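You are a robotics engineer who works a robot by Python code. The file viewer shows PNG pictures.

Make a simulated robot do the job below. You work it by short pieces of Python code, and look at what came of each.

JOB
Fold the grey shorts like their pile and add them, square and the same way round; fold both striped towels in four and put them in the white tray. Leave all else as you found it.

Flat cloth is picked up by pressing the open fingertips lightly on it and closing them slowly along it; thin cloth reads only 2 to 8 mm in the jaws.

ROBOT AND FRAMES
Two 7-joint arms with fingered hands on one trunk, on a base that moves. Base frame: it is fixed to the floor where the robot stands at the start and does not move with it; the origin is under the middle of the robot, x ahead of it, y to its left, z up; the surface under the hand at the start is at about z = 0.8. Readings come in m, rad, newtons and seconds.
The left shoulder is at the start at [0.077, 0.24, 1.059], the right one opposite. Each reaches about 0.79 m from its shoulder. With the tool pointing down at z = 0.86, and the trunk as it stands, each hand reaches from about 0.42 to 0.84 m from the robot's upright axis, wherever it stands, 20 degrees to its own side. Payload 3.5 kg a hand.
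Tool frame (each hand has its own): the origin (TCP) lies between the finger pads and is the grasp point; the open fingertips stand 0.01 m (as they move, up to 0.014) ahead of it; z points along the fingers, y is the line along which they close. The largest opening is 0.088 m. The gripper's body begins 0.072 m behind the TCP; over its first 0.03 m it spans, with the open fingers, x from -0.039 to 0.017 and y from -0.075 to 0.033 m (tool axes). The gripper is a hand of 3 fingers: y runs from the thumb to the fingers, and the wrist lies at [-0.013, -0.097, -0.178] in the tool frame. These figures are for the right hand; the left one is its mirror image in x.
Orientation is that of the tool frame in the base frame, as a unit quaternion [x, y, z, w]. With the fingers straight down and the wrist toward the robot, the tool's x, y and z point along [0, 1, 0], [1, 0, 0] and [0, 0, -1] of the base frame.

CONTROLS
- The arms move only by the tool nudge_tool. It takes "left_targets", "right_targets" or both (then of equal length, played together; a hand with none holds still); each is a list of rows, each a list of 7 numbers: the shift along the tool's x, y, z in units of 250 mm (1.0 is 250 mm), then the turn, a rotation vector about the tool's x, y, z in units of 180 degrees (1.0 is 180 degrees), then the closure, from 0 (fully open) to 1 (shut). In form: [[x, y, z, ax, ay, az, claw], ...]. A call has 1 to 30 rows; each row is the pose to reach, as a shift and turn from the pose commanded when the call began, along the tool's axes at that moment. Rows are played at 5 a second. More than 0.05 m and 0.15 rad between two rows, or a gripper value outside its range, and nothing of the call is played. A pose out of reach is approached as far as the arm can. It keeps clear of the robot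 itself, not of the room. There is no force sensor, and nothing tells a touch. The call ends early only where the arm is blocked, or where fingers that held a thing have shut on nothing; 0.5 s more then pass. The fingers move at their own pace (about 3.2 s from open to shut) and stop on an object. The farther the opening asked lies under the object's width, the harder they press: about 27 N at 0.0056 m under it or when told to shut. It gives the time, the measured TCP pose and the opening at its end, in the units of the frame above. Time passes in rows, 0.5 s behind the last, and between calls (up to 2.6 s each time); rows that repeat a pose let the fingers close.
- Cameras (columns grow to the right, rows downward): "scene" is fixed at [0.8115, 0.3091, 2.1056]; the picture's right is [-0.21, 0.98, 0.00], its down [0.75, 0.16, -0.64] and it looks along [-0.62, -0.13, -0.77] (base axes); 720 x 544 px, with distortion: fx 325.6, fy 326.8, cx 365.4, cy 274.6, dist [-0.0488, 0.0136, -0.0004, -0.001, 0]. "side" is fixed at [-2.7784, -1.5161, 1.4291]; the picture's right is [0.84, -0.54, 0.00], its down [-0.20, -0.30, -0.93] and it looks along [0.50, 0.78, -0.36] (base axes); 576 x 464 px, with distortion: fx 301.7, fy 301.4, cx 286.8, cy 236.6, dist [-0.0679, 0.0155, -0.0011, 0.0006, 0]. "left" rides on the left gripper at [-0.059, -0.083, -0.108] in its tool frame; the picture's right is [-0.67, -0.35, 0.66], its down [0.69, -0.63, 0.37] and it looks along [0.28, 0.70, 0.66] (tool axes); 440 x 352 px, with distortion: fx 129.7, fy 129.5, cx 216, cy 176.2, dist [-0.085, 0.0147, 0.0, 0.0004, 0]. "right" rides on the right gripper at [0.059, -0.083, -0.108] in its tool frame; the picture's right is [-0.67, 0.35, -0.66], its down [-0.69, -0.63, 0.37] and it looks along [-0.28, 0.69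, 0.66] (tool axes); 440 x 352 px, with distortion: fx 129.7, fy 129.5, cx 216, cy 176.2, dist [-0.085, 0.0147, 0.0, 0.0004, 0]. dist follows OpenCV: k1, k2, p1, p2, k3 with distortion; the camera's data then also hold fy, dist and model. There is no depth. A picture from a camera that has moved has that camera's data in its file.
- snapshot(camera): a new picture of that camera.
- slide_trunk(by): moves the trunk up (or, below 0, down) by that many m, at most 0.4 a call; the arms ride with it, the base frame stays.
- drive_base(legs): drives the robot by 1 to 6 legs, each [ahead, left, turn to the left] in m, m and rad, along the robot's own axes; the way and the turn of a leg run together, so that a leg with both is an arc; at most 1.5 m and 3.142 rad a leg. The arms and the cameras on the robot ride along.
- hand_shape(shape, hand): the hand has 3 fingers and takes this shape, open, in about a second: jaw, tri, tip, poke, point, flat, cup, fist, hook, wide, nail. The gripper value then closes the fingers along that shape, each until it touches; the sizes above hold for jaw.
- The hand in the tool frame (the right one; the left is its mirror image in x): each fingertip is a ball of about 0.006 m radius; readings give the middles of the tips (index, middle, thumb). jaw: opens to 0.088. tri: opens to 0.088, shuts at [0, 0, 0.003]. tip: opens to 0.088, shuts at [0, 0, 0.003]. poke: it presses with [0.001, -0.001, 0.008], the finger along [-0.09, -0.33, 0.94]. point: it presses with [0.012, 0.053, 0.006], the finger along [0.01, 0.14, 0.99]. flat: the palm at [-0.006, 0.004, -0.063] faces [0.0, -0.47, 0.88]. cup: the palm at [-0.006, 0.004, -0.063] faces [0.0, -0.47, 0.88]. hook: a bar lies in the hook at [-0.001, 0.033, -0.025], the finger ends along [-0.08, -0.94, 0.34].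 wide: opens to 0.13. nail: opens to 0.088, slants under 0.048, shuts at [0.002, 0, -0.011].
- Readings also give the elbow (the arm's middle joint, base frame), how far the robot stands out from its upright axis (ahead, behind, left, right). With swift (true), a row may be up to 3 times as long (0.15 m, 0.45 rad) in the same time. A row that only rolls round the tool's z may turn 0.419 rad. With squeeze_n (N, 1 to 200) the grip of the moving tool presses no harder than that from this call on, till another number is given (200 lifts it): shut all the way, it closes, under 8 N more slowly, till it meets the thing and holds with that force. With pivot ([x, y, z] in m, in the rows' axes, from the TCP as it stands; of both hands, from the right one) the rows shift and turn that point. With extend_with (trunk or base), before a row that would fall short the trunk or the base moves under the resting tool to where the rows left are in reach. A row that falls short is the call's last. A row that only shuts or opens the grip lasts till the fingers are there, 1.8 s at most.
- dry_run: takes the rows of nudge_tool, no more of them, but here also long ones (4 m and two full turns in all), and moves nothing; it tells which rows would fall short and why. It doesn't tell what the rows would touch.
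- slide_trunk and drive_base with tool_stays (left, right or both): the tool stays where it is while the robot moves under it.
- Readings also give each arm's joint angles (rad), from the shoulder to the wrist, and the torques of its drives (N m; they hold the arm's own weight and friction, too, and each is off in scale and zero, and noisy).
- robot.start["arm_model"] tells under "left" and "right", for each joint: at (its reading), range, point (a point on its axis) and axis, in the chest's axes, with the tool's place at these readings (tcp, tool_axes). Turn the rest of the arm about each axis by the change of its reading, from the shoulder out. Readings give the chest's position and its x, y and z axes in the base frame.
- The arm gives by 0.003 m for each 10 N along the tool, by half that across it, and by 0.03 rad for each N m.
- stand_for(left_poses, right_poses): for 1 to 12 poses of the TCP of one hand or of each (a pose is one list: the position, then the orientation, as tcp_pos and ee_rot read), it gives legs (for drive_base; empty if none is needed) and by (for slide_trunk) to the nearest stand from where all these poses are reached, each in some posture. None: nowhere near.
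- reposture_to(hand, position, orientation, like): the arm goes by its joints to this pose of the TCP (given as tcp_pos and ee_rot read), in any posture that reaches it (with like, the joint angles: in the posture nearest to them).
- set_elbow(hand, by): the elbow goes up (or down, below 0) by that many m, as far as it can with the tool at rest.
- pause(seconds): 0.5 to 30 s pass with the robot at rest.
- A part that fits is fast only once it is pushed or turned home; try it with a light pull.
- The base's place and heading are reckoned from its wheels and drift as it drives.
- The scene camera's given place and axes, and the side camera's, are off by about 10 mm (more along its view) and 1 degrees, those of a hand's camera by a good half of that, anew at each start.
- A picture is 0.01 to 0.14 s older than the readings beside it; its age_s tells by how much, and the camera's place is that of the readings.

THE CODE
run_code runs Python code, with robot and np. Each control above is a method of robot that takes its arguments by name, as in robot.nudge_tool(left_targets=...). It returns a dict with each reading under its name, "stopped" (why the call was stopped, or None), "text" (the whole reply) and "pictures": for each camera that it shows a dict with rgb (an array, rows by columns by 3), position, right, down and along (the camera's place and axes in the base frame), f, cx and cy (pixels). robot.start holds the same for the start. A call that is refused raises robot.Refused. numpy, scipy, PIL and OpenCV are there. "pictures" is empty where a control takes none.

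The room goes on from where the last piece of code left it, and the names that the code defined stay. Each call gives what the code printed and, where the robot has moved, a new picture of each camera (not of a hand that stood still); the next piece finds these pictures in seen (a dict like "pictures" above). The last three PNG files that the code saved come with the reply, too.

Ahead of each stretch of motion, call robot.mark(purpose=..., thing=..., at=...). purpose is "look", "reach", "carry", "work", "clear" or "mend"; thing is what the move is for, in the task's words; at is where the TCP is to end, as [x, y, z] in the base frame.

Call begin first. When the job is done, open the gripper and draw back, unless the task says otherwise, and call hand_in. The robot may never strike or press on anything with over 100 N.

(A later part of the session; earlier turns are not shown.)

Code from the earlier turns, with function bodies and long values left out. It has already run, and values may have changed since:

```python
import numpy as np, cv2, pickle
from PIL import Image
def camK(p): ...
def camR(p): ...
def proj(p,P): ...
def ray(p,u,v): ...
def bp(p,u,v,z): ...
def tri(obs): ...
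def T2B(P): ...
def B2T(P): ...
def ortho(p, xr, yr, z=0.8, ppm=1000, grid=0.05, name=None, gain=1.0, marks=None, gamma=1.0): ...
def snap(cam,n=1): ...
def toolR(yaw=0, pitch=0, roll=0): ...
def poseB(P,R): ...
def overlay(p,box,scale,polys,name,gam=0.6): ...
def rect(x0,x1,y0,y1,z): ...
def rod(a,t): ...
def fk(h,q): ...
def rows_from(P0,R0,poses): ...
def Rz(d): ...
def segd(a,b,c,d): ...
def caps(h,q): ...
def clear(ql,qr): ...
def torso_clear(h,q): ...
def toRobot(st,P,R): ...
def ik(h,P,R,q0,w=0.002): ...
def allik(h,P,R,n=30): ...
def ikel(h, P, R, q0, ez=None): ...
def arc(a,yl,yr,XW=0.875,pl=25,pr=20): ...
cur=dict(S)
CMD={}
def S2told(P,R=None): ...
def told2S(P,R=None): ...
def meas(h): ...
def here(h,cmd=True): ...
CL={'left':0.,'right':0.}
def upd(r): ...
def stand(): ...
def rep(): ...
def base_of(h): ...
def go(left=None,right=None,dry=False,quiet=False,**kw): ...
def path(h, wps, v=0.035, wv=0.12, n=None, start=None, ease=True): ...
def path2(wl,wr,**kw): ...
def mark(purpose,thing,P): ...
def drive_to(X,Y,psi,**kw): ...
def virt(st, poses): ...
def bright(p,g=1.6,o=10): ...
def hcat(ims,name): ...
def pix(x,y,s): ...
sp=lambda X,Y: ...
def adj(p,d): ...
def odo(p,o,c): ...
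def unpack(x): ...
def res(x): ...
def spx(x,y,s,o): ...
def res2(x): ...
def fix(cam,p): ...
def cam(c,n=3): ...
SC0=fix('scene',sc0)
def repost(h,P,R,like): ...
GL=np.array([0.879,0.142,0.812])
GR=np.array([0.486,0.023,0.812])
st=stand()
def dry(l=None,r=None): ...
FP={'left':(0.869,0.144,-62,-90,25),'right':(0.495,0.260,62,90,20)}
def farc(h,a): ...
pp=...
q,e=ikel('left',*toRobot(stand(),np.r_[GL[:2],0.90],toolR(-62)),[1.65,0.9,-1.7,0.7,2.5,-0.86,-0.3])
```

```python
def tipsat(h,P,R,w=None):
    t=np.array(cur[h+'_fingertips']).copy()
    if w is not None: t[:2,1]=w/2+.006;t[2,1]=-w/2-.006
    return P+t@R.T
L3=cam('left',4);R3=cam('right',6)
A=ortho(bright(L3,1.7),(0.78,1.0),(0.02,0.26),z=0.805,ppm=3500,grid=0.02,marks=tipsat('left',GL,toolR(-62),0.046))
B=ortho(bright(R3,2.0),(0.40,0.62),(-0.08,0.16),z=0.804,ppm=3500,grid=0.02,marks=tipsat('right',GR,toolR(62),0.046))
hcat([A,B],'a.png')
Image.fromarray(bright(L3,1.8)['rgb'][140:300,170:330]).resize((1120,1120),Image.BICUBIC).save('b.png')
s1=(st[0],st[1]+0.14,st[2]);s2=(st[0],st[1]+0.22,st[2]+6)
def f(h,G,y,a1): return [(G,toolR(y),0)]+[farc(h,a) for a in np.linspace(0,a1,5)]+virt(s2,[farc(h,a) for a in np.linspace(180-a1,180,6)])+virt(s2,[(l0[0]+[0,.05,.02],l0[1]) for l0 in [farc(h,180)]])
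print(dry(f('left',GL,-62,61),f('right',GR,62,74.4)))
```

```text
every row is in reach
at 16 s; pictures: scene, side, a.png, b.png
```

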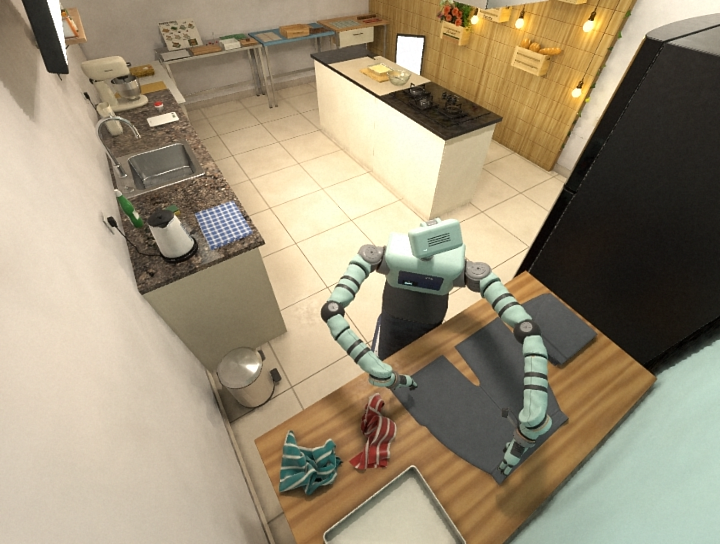

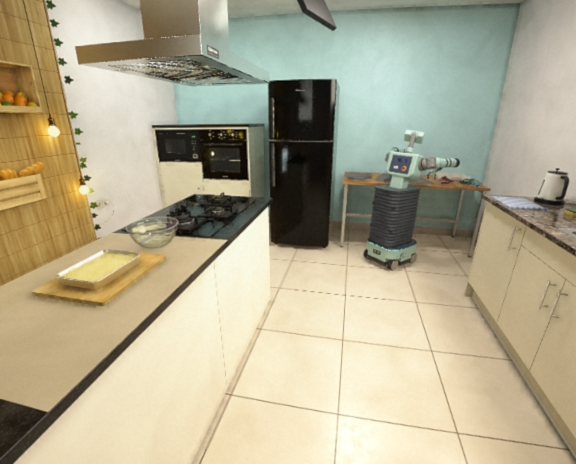

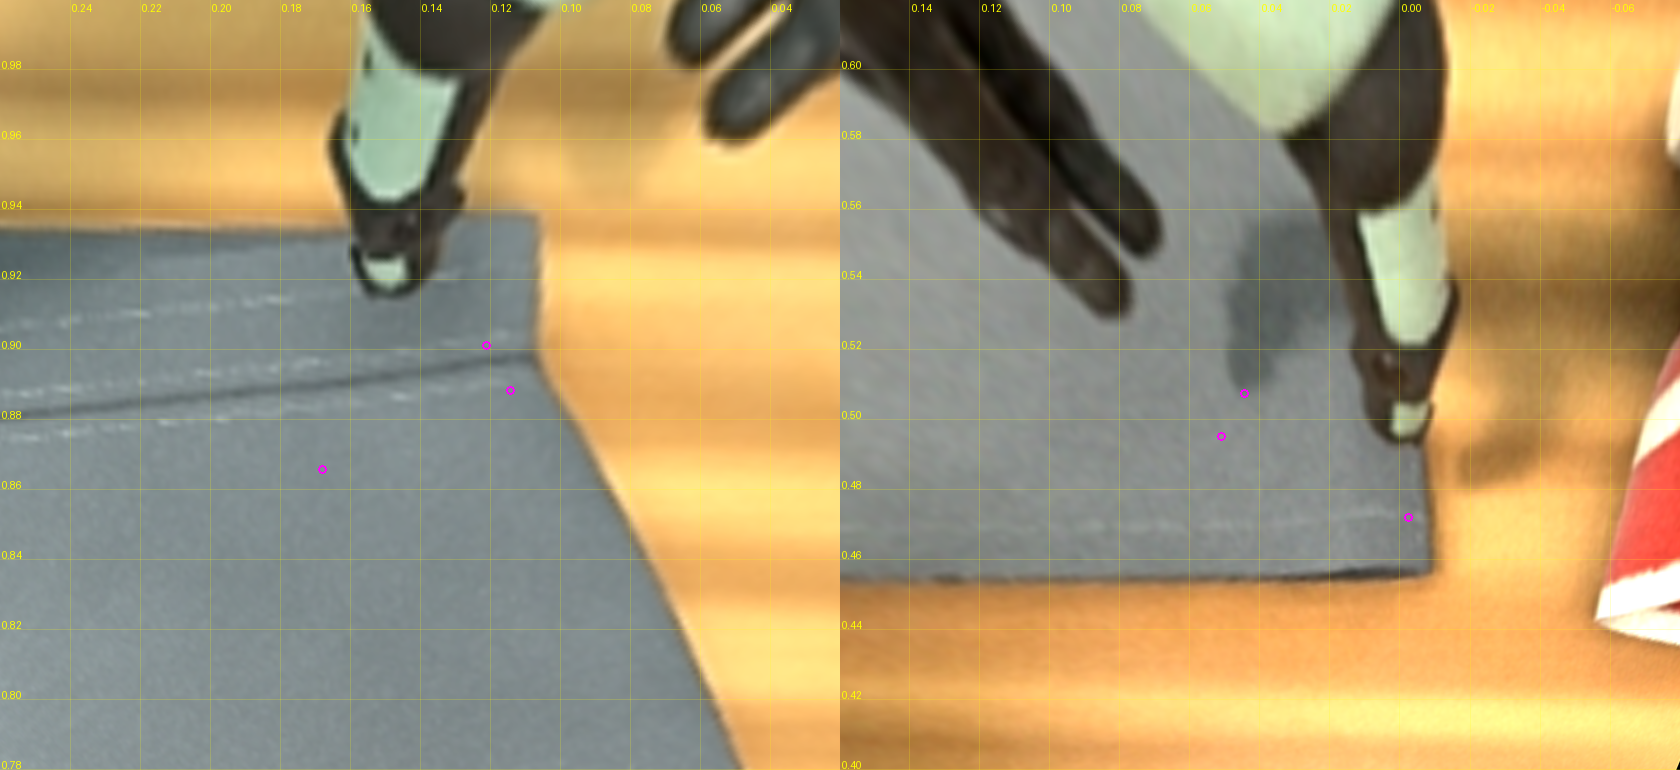

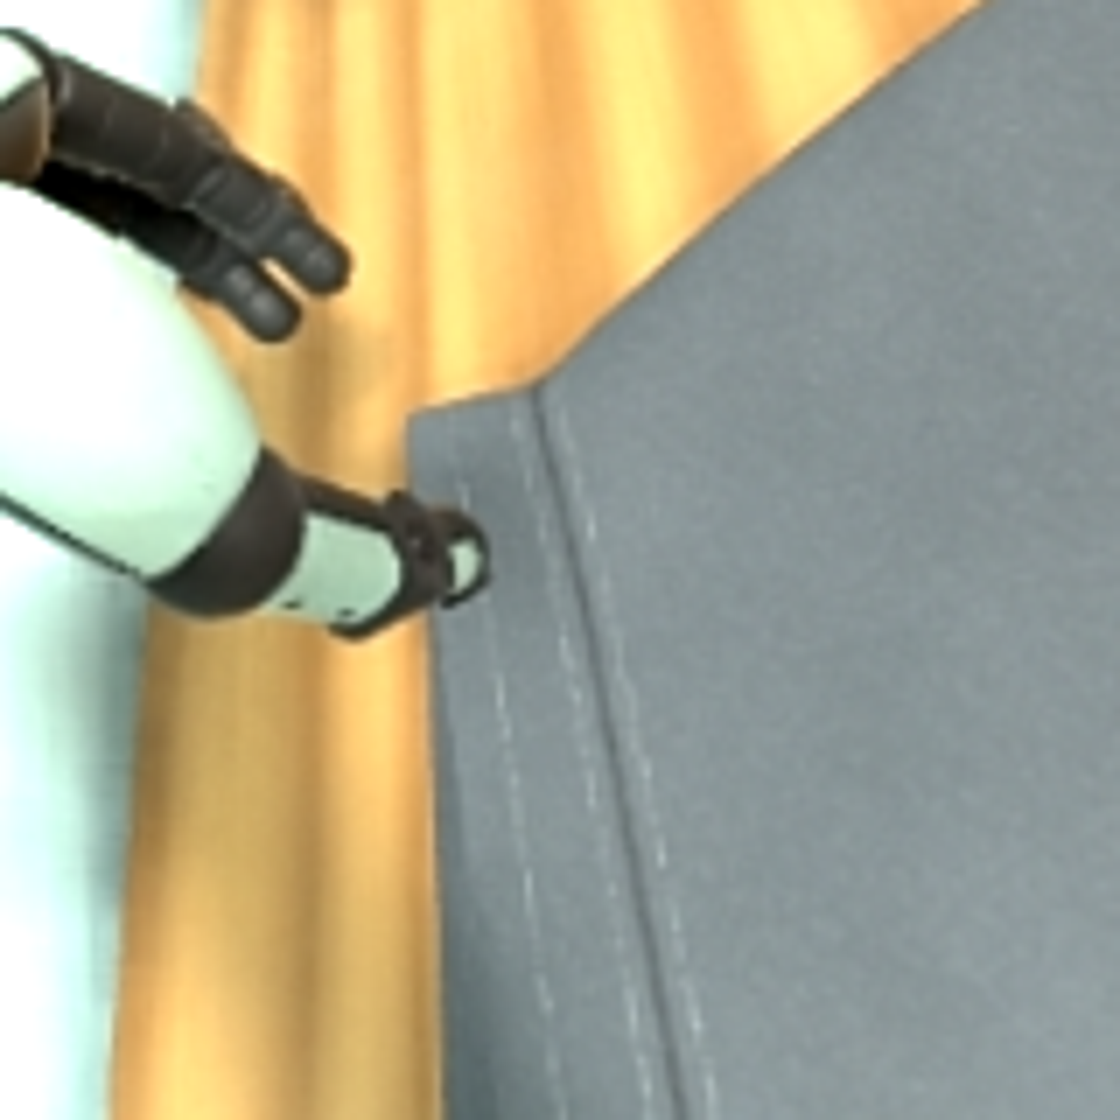

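```python
GL=np.array([0.879,0.139,0.813]);GR=np.array([0.487,0.025,0.813])
mark('reach','grey shorts, waist and hem corners',GL)
def down(h,P,R,c,zs): return [(np.r_[P[:2],z],R,c) for z in zs]
tq0={h:np.array(cur[h+'_joint torques']) for h in ('left','right')}
go(down('left',GL,toolR(-62),0.465,[.885,.862,.84,.826,.818,.813]),down('right',GR,toolR(62),0.465,[.846,.839,.831,.823,.817,.813]))
def tq():
    for h in('left','right'): print(h,cur[h+'_joint torques'],cur[h+'_fingertips'])
tq()
```

```text
t 18.3 stopped None stand [  0.101   0.411 -45.258] chest z 1.0646
left [0.8794 0.1382 0.8129] w 0.047 cmd-meas [-0.4  0.8  0.1] rot 0.001 yaw -62 z [ 0.  0. -1.] q [ 1.63  0.94 -1.7   0.69  2.42 -0.78 -0.21] elbow [0.63 0.42 1.06]
right [0.4875 0.0246 0.813 ] w 0.0467 cmd-meas [-0.5  0.4 -0. ] rot 0.001 yaw 62 z [ 0.  0. -1.] q [ 1.64  0.66 -1.39  1.28  2.46 -1.22 -0.78] elbow [ 0.17 -0.09  1.04]
left [16.65, 5.55, 3.66, -1.41, 0.07, 0.17, 0.07] [[-0.0047, 0.0288, 0.0039], [0.0098, 0.0302, 0.0027], [0.0006, -0.0299, 0.0033]]
right [14.13, 4.23, 5.06, -0.25, 0.29, 0.26, 0.0] [[0.0055, 0.0294, 0.0039], [-0.0092, 0.0294, 0.0034], [-0.0007, -0.0302, 0.0021]]
at 18 s; pictures: scene, right, left, side
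```

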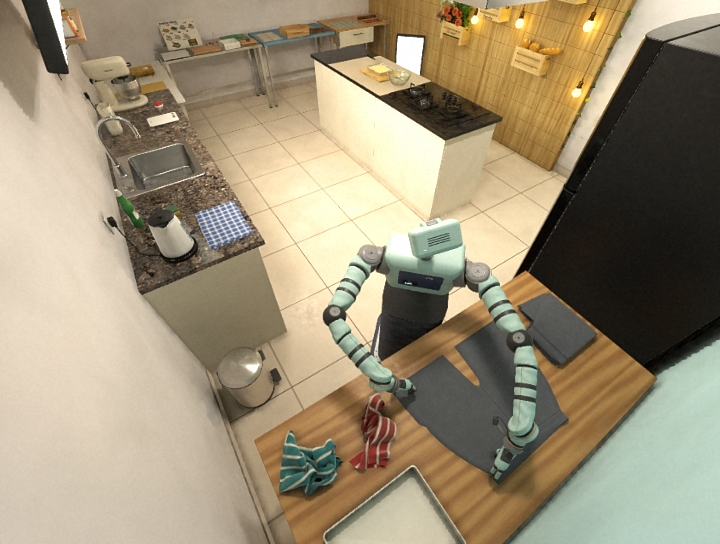

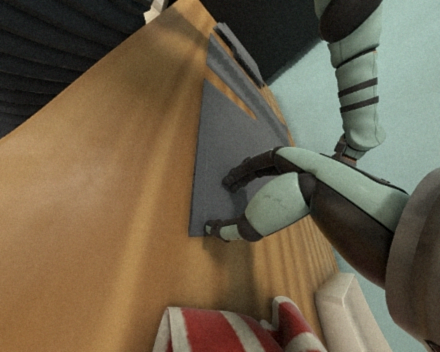

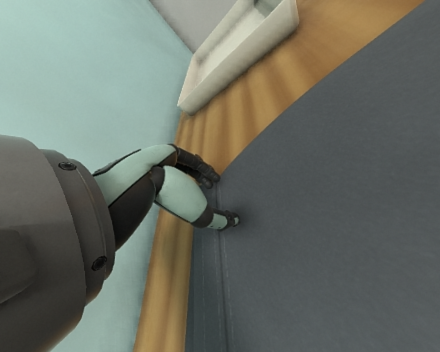

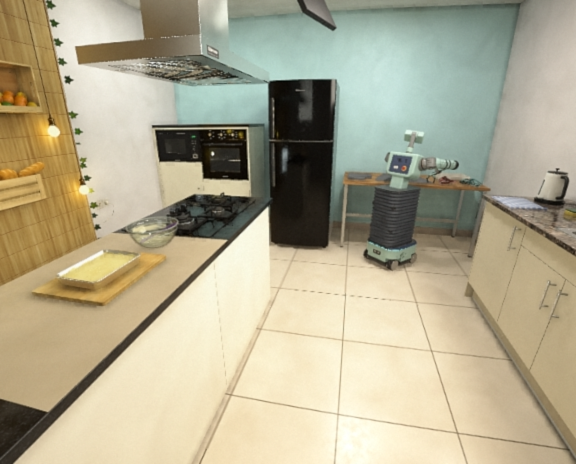

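```python
go(down('left',GL,toolR(-62),0.465,[.810]),down('right',GR,toolR(62),0.465,[.810]));tq()
```

```text
t 19.0 stopped None stand [  0.101   0.411 -45.258] chest z 1.0649
left [0.8792 0.1385 0.8124] w 0.0467 cmd-meas [-0.2  0.5 -2.4] rot 0.006 yaw -62 z [ 0. -0. -1.] q [ 1.63  0.94 -1.7   0.69  2.42 -0.77 -0.21] elbow [0.63 0.42 1.06]
right [0.487  0.0248 0.8112] w 0.0469 cmd-meas [-0.   0.2 -1.2] rot 0.004 yaw 62 z [ 0.  0. -1.] q [ 1.63  0.66 -1.39  1.28  2.46 -1.22 -0.78] elbow [ 0.17 -0.09  1.04]
left [13.58, 4.2, 3.18, -0.64, 0.07, -0.17, 0.0] [[-0.0047, 0.0288, 0.0039], [0.0087, 0.0299, 0.0045], [0.0006, -0.0299, 0.0033]]
right [11.92, 3.41, 4.17, -0.08, 0.05, -0.04, -0.04] [[0.005, 0.0289, 0.0033], [-0.0092, 0.0294, 0.0034], [-0.0007, -0.0302, 0.0021]]
at 19 s; pictures: scene, side
```

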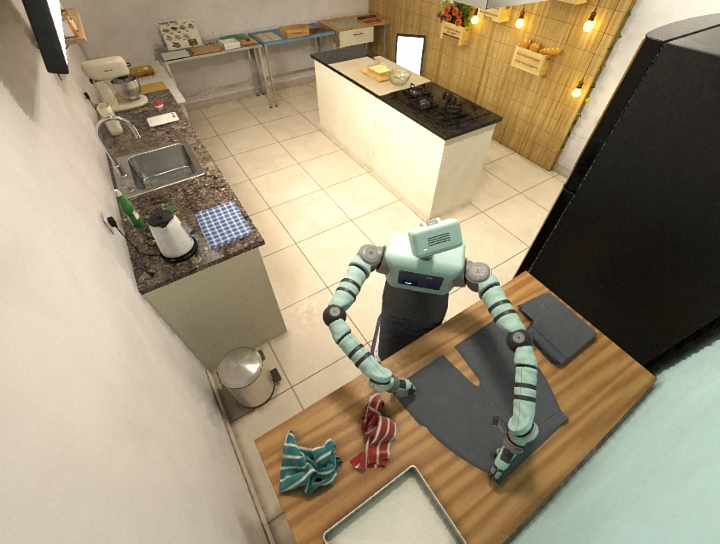

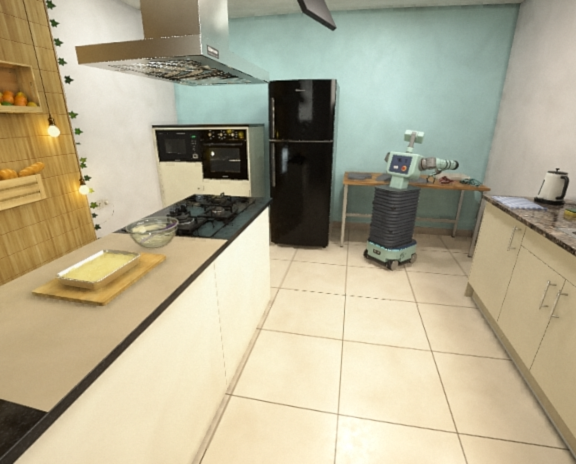

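```python
def pinch(P,R,c0,shift,n=10,z=None,hold=3):
    # shift: signed TCP shift along the tool's y while closing
    out=[]
    for i in range(1,n+1):
        t=i/n;Q=np.array(P,float)+R[:,1]*shift*t
        if z is not None:Q[2]=z
        out.append((Q,R,c0+(1-c0)*t))
    return out+[out[-1]]*hold
mark('reach','grey shorts, waist and hem corners',GL)
go(pinch(GL,toolR(-62),0.465,-0.021,z=.810,hold=2),pinch(GR,toolR(62),0.465,0.021,z=.8095,hold=2));tq()
def crop2(name,box=(150,120,310,280),s=5,g=1.9):
    ims=[]
    for h in('left','right'):
        p=snap(h,4);b=box if h=='left' else (432-box[2],box[1],432-box[0],box[3])
        ims.append(Image.fromarray(bright(p,g)['rgb']).crop(b).resize(((b[2]-b[0])*s,(b[3]-b[1])*s),Image.BICUBIC))
    hcat(ims,name)
crop2('a.png')
```

```text
t 21.9 stopped None stand [  0.101   0.411 -45.258] chest z 1.0648
left [0.8679 0.1579 0.8116] w 0.0064 cmd-meas [ 1.2 -0.3 -1.6] rot 0.003 yaw -62 z [ 0. -0. -1.] q [ 1.65  1.06 -1.75  0.9   2.34 -0.69 -0.14] elbow [0.64 0.45 1.08]
right [0.497  0.0432 0.8105] w 0.0061 cmd-meas [-0.2  0.3 -1. ] rot 0.002 yaw 62 z [ 0.  0. -1.] q [ 1.64  0.62 -1.39  1.28  2.43 -1.2  -0.75] elbow [ 0.18 -0.08  1.04]
left [13.25, 5.62, 3.16, -1.01, -0.11, -0.23, -0.05] [[-0.0041, 0.0086, 0.0027], [0.0098, 0.0097, 0.0019], [0.0001, -0.0023, 0.0004]]
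right [12.58, 3.55, 4.24, 0.45, 0.07, -0.01, -0.01] [[0.0072, 0.0065, 0.0017], [-0.0093, 0.0081, 0.0022], [0.0011, -0.0036, 0.0012]]
at 23 s; pictures: scene, right, left, side, a.png
```

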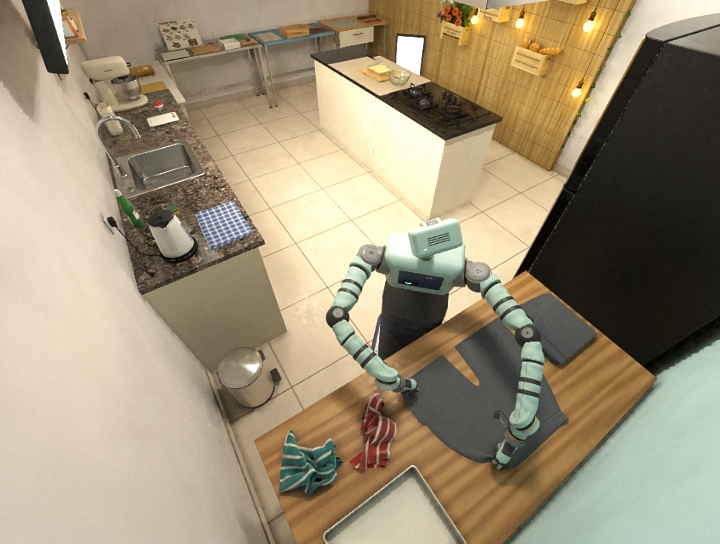

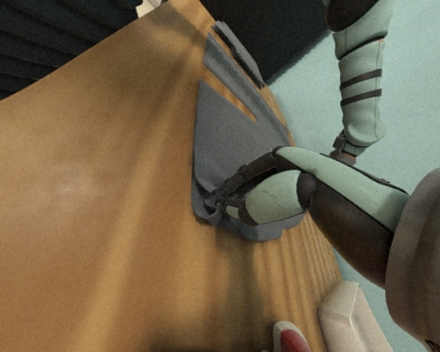

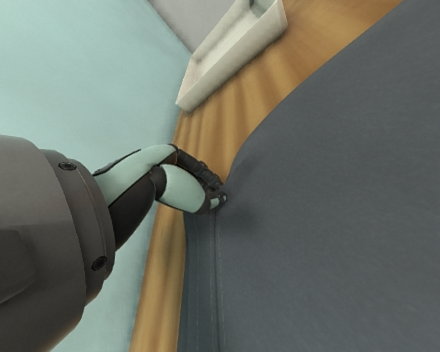

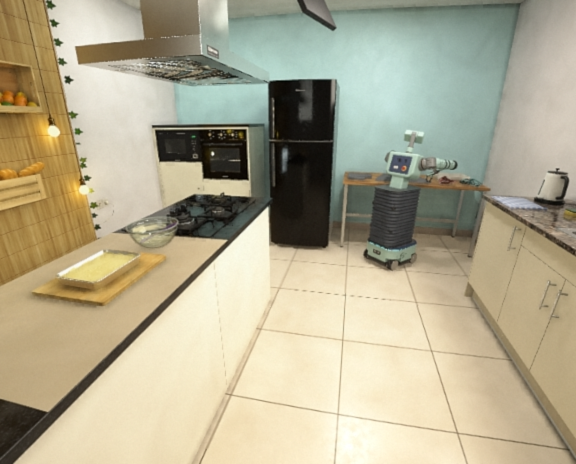

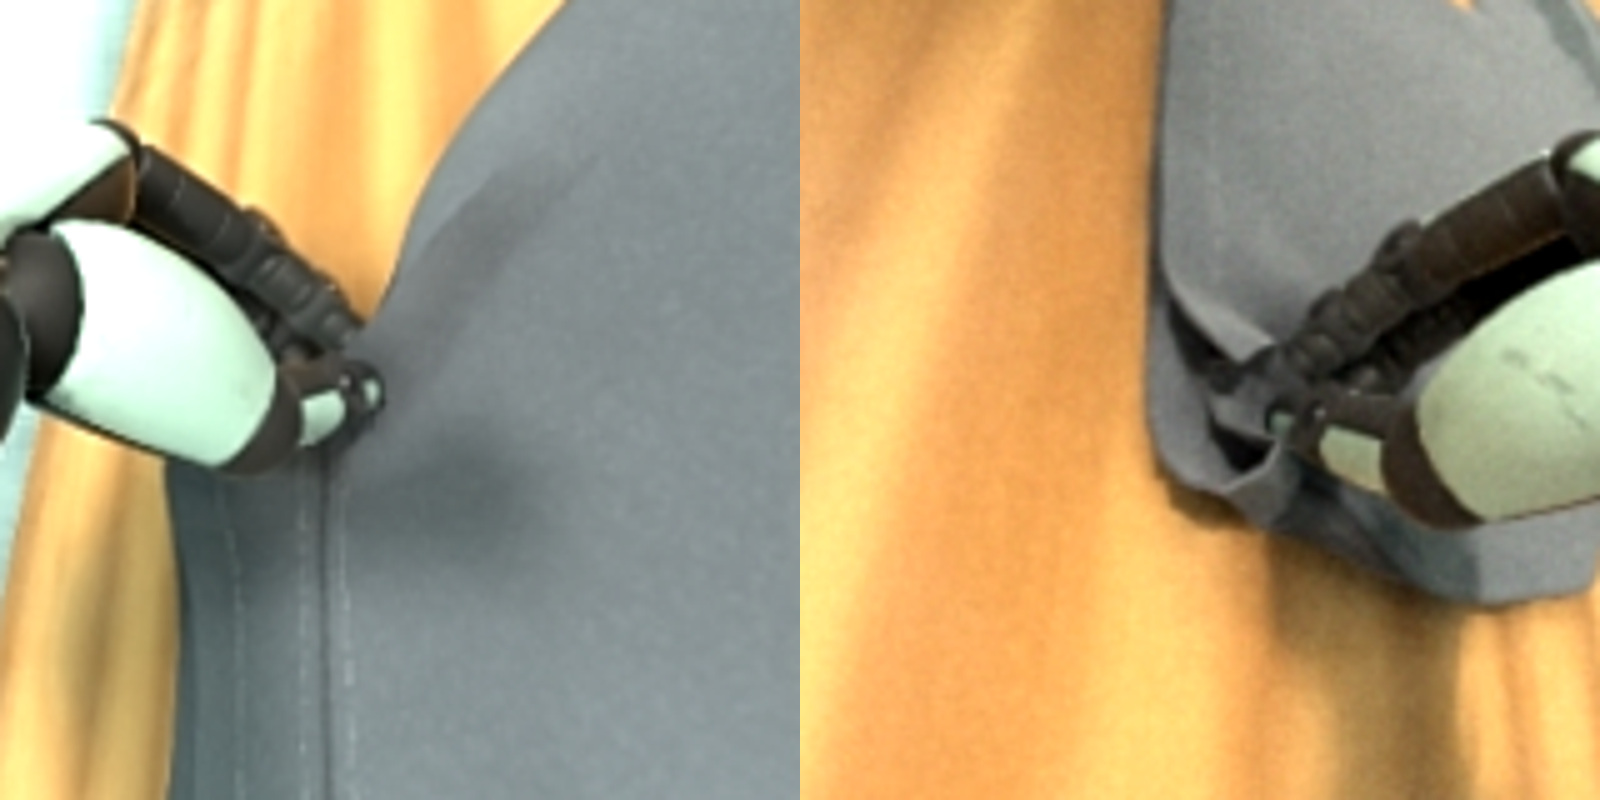

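```python
FP={'left':(0.869,0.146,-62,-90,25),'right':(0.497,0.260,62,90,15)}
mark('work','grey shorts, fold leg over leg',farc('left',180)[0])
ts=np.array([.03,.08,.16,.26,.37,.48,.59,.70,.80,.89,.96,1])
l=[farc('left',61*t) for t in ts];r_=[farc('right',74.4*t) for t in ts]
d=dry(l,r_);print(d)
if 'every' in d: go(l,r_)
crop2('a.png',box=(100,60,400,352),s=3)
```

```text
every row is in reach
t 26.6 stopped None stand [  0.101   0.411 -45.258] chest z 1.0648
left [0.8689 0.2344 0.9397] w 0.0014 cmd-meas [ 0.1  0.4 -0. ] rot 0.003 yaw -71 z [-0.   -0.15 -0.99] q [ 1.67  1.44 -1.5   1.14  2.53 -0.93 -0.35] elbow [0.63 0.55 1.13]
right [0.4977 0.2359 1.062 ] w 0.0042 cmd-meas [-0.7 -0.3  0.4] rot 0.007 yaw 73 z [-0.   -0.1  -0.99] q [ 2.16  0.4  -1.17  1.34  2.63 -1.56 -0.17] elbow [0.24 0.01 1.19]
at 27 s; pictures: scene, right, left, side, a.png
```

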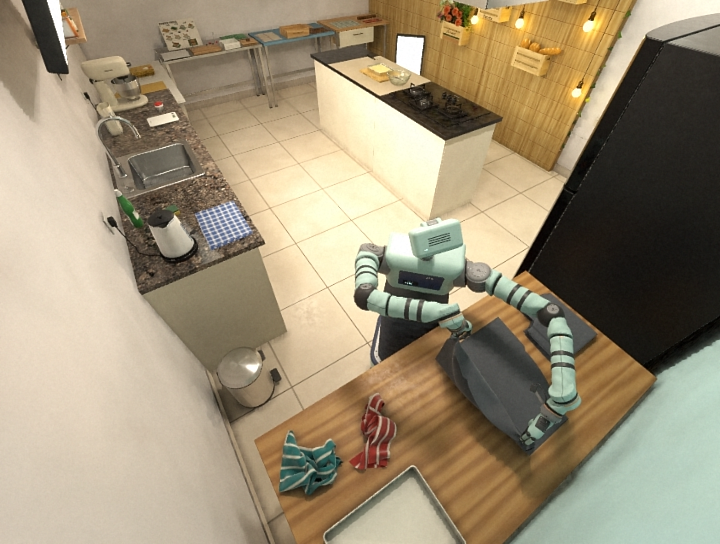

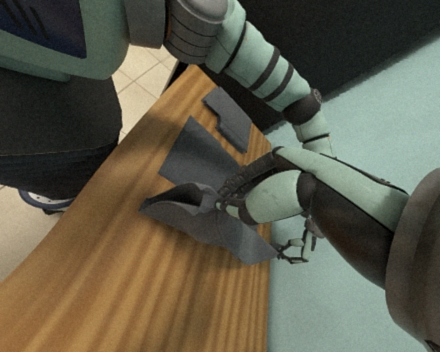

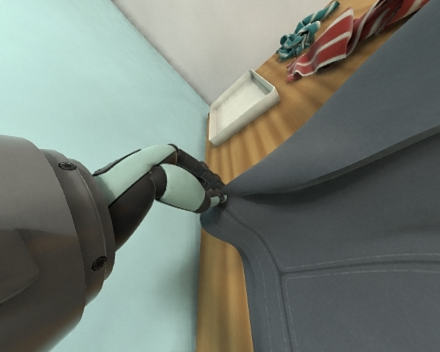

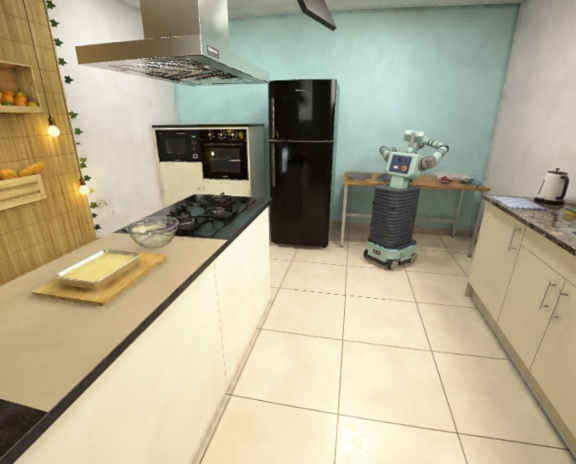

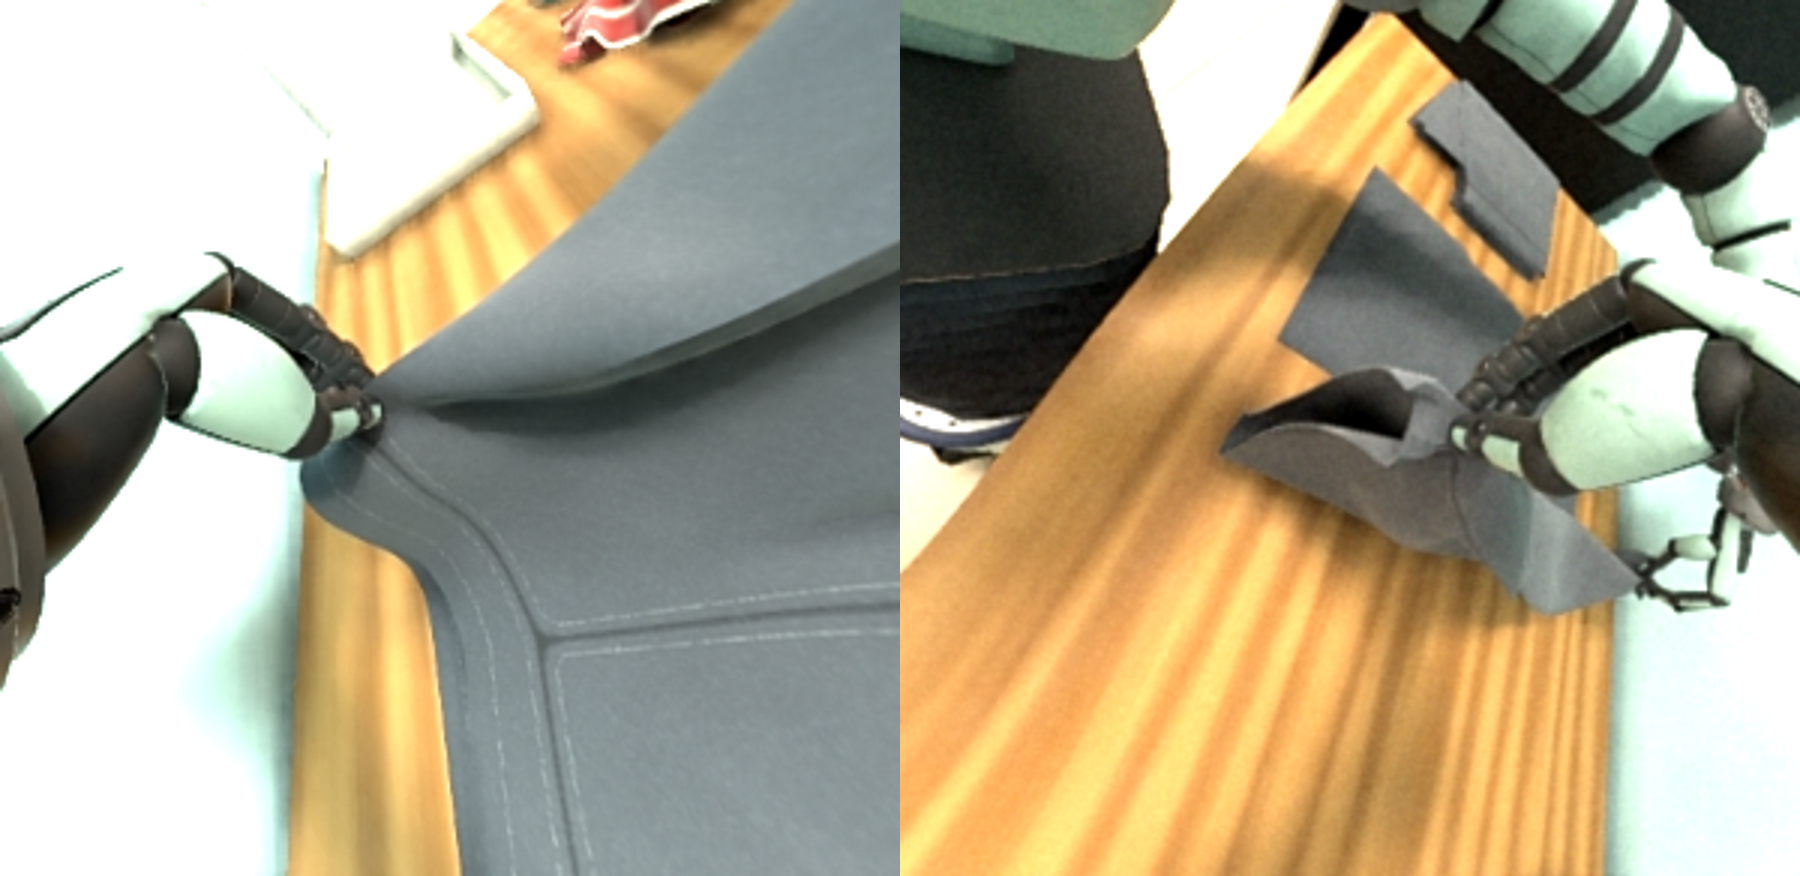

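```python
mark('work','grey shorts, fold leg over leg',farc('left',180)[0])
st=stand()
drive_to(st[0]-0.002,st[1]+0.14,st[2])
r=drive_to(st[0]-0.002,st[1]+0.215,st[2]+6,tool_stays='both')
crop2('a.png',box=(100,60,400,352),s=3)
```

```text
t 29.1 stopped None stand [  0.098   0.556 -45.143] chest z 1.0648
left [0.8681 0.3744 0.9394] w 0.0014 cmd-meas [-1.4  6.6  0.3] rot 0.008 yaw -72 z [-0.   -0.15 -0.99] q [ 1.67  1.43 -1.5   1.14  2.53 -0.93 -0.35] elbow [0.64 0.69 1.12]
right [0.497  0.3768 1.0619] w 0.0042 cmd-meas [-2.3  4.3  0.5] rot 0.012 yaw 73 z [-0.   -0.1  -0.99] q [ 2.16  0.4  -1.17  1.34  2.63 -1.56 -0.17] elbow [0.24 0.15 1.19]
t 31.4 stopped None stand [  0.097   0.625 -39.815] chest z 1.0647
left [0.8668 0.3709 0.939 ] w 0.0014 cmd-meas [-0.  10.   0.7] rot 0.008 yaw -72 z [ 0.   -0.15 -0.99] q [ 1.74  1.   -1.44  0.76  2.47 -1.02 -0.31] elbow [0.63 0.69 1.1 ]
right [0.4953 0.3756 1.0619] w 0.0042 cmd-meas [-0.6  5.4  0.5] rot 0.013 yaw 73 z [-0.01 -0.11 -0.99] q [ 2.05  0.66 -1.15  1.44  2.66 -1.65 -0.19] elbow [0.23 0.17 1.17]
at 32 s; pictures: scene, right, left, side, a.png
```

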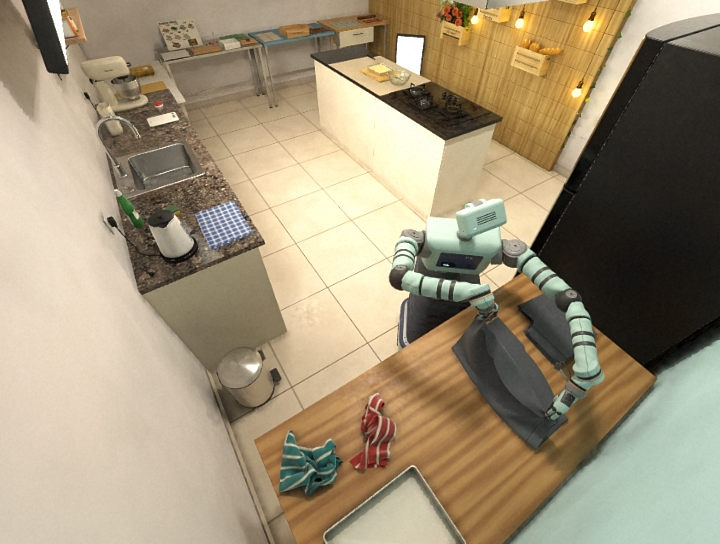

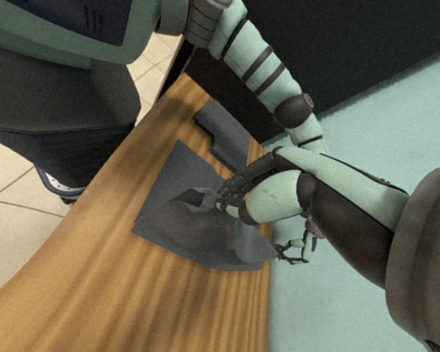

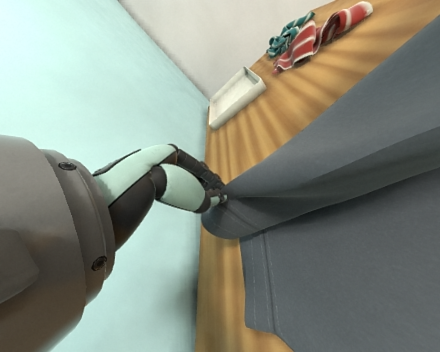

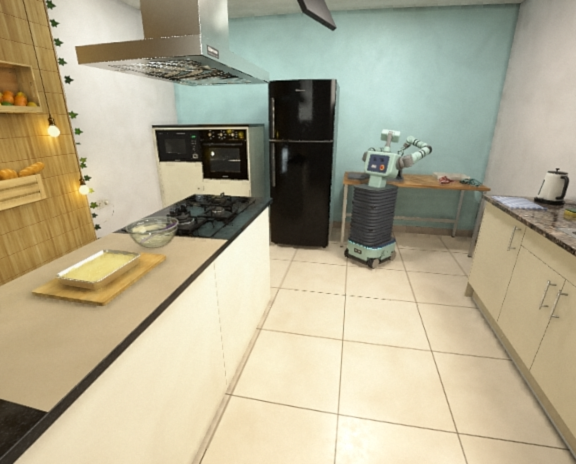

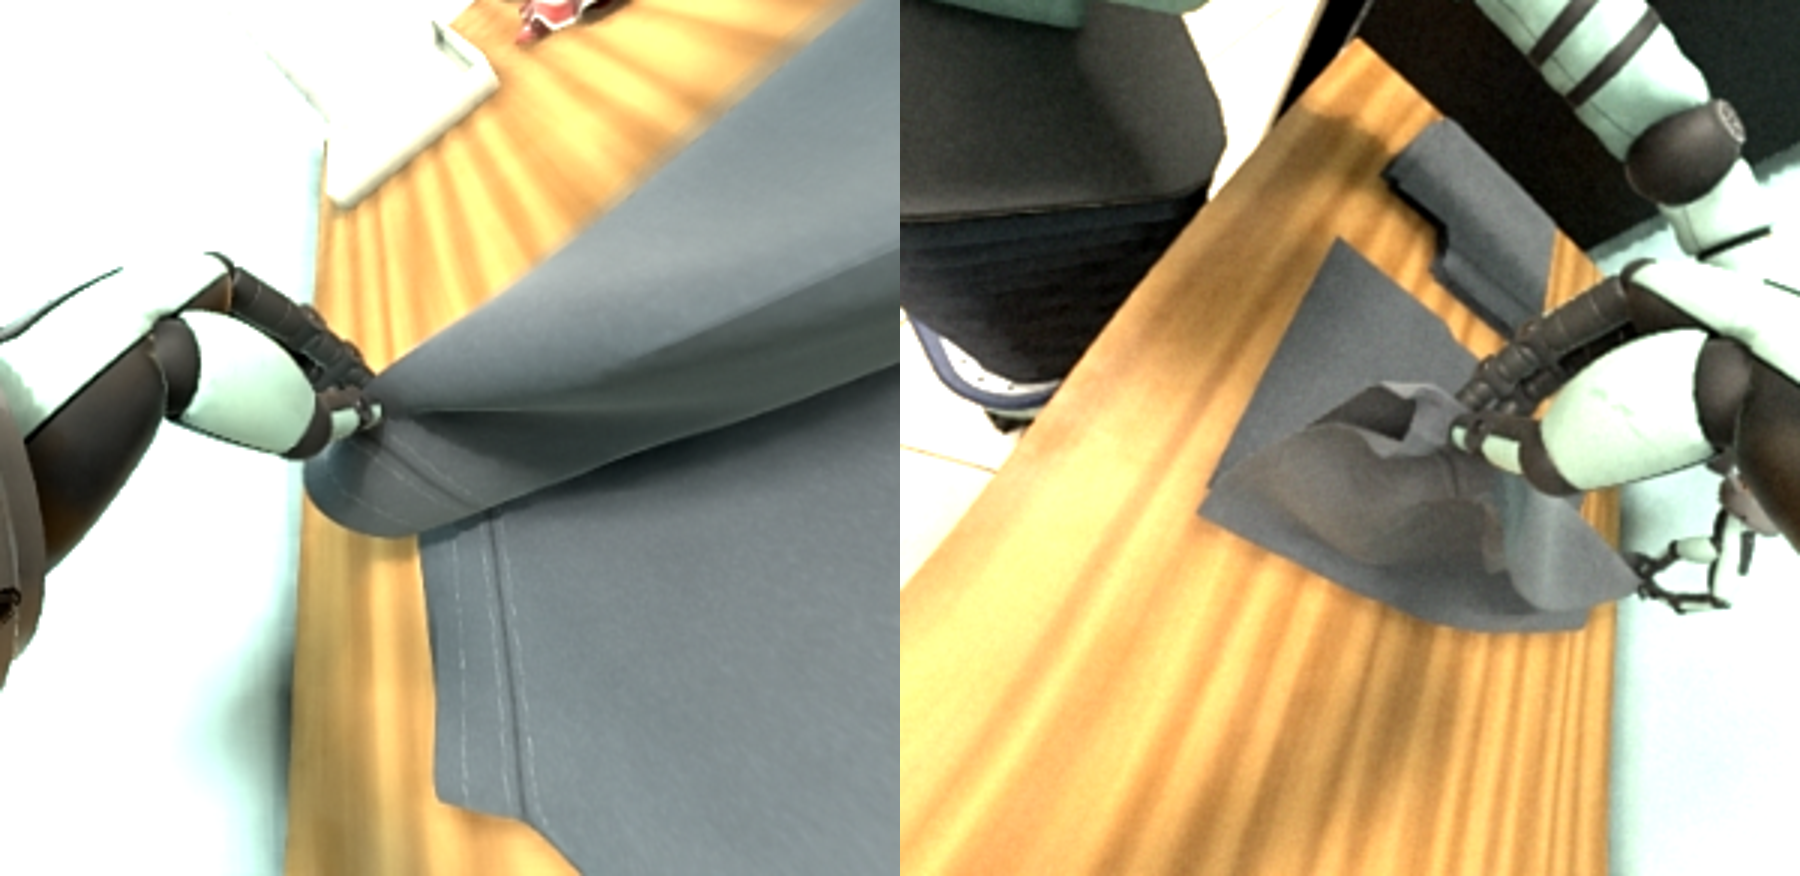

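```python
CMD.clear()
L4=cam('left',4);R4=cam('right',6);S4=cam('scene',3)
mk=[(0.4559,0.6208),(0.4552,0.3394),(0.933,0.499),(0.893,0.501)]
A=ortho(bright(L4,1.7),(0.72,1.08),(0.3,0.7),z=0.805,ppm=2000,grid=0.02,marks=mk)
B=ortho(bright(R4,2.0),(0.30,0.72),(0.25,0.75),z=0.804,ppm=2000,grid=0.02,marks=mk)
hcat([A,B],'a.png')
ortho(bright(S4,1.6),(0.3,1.08),(0.1,1.0),z=0.804,ppm=1500,name='b.png',marks=mk);
ortho(bright(SC0,1.6),(0.3,1.08),(0.1,1.0),z=0.804,ppm=1500,name='c.png',marks=mk);
```

```text
at 33 s; pictures: a.png, b.png, c.png
```

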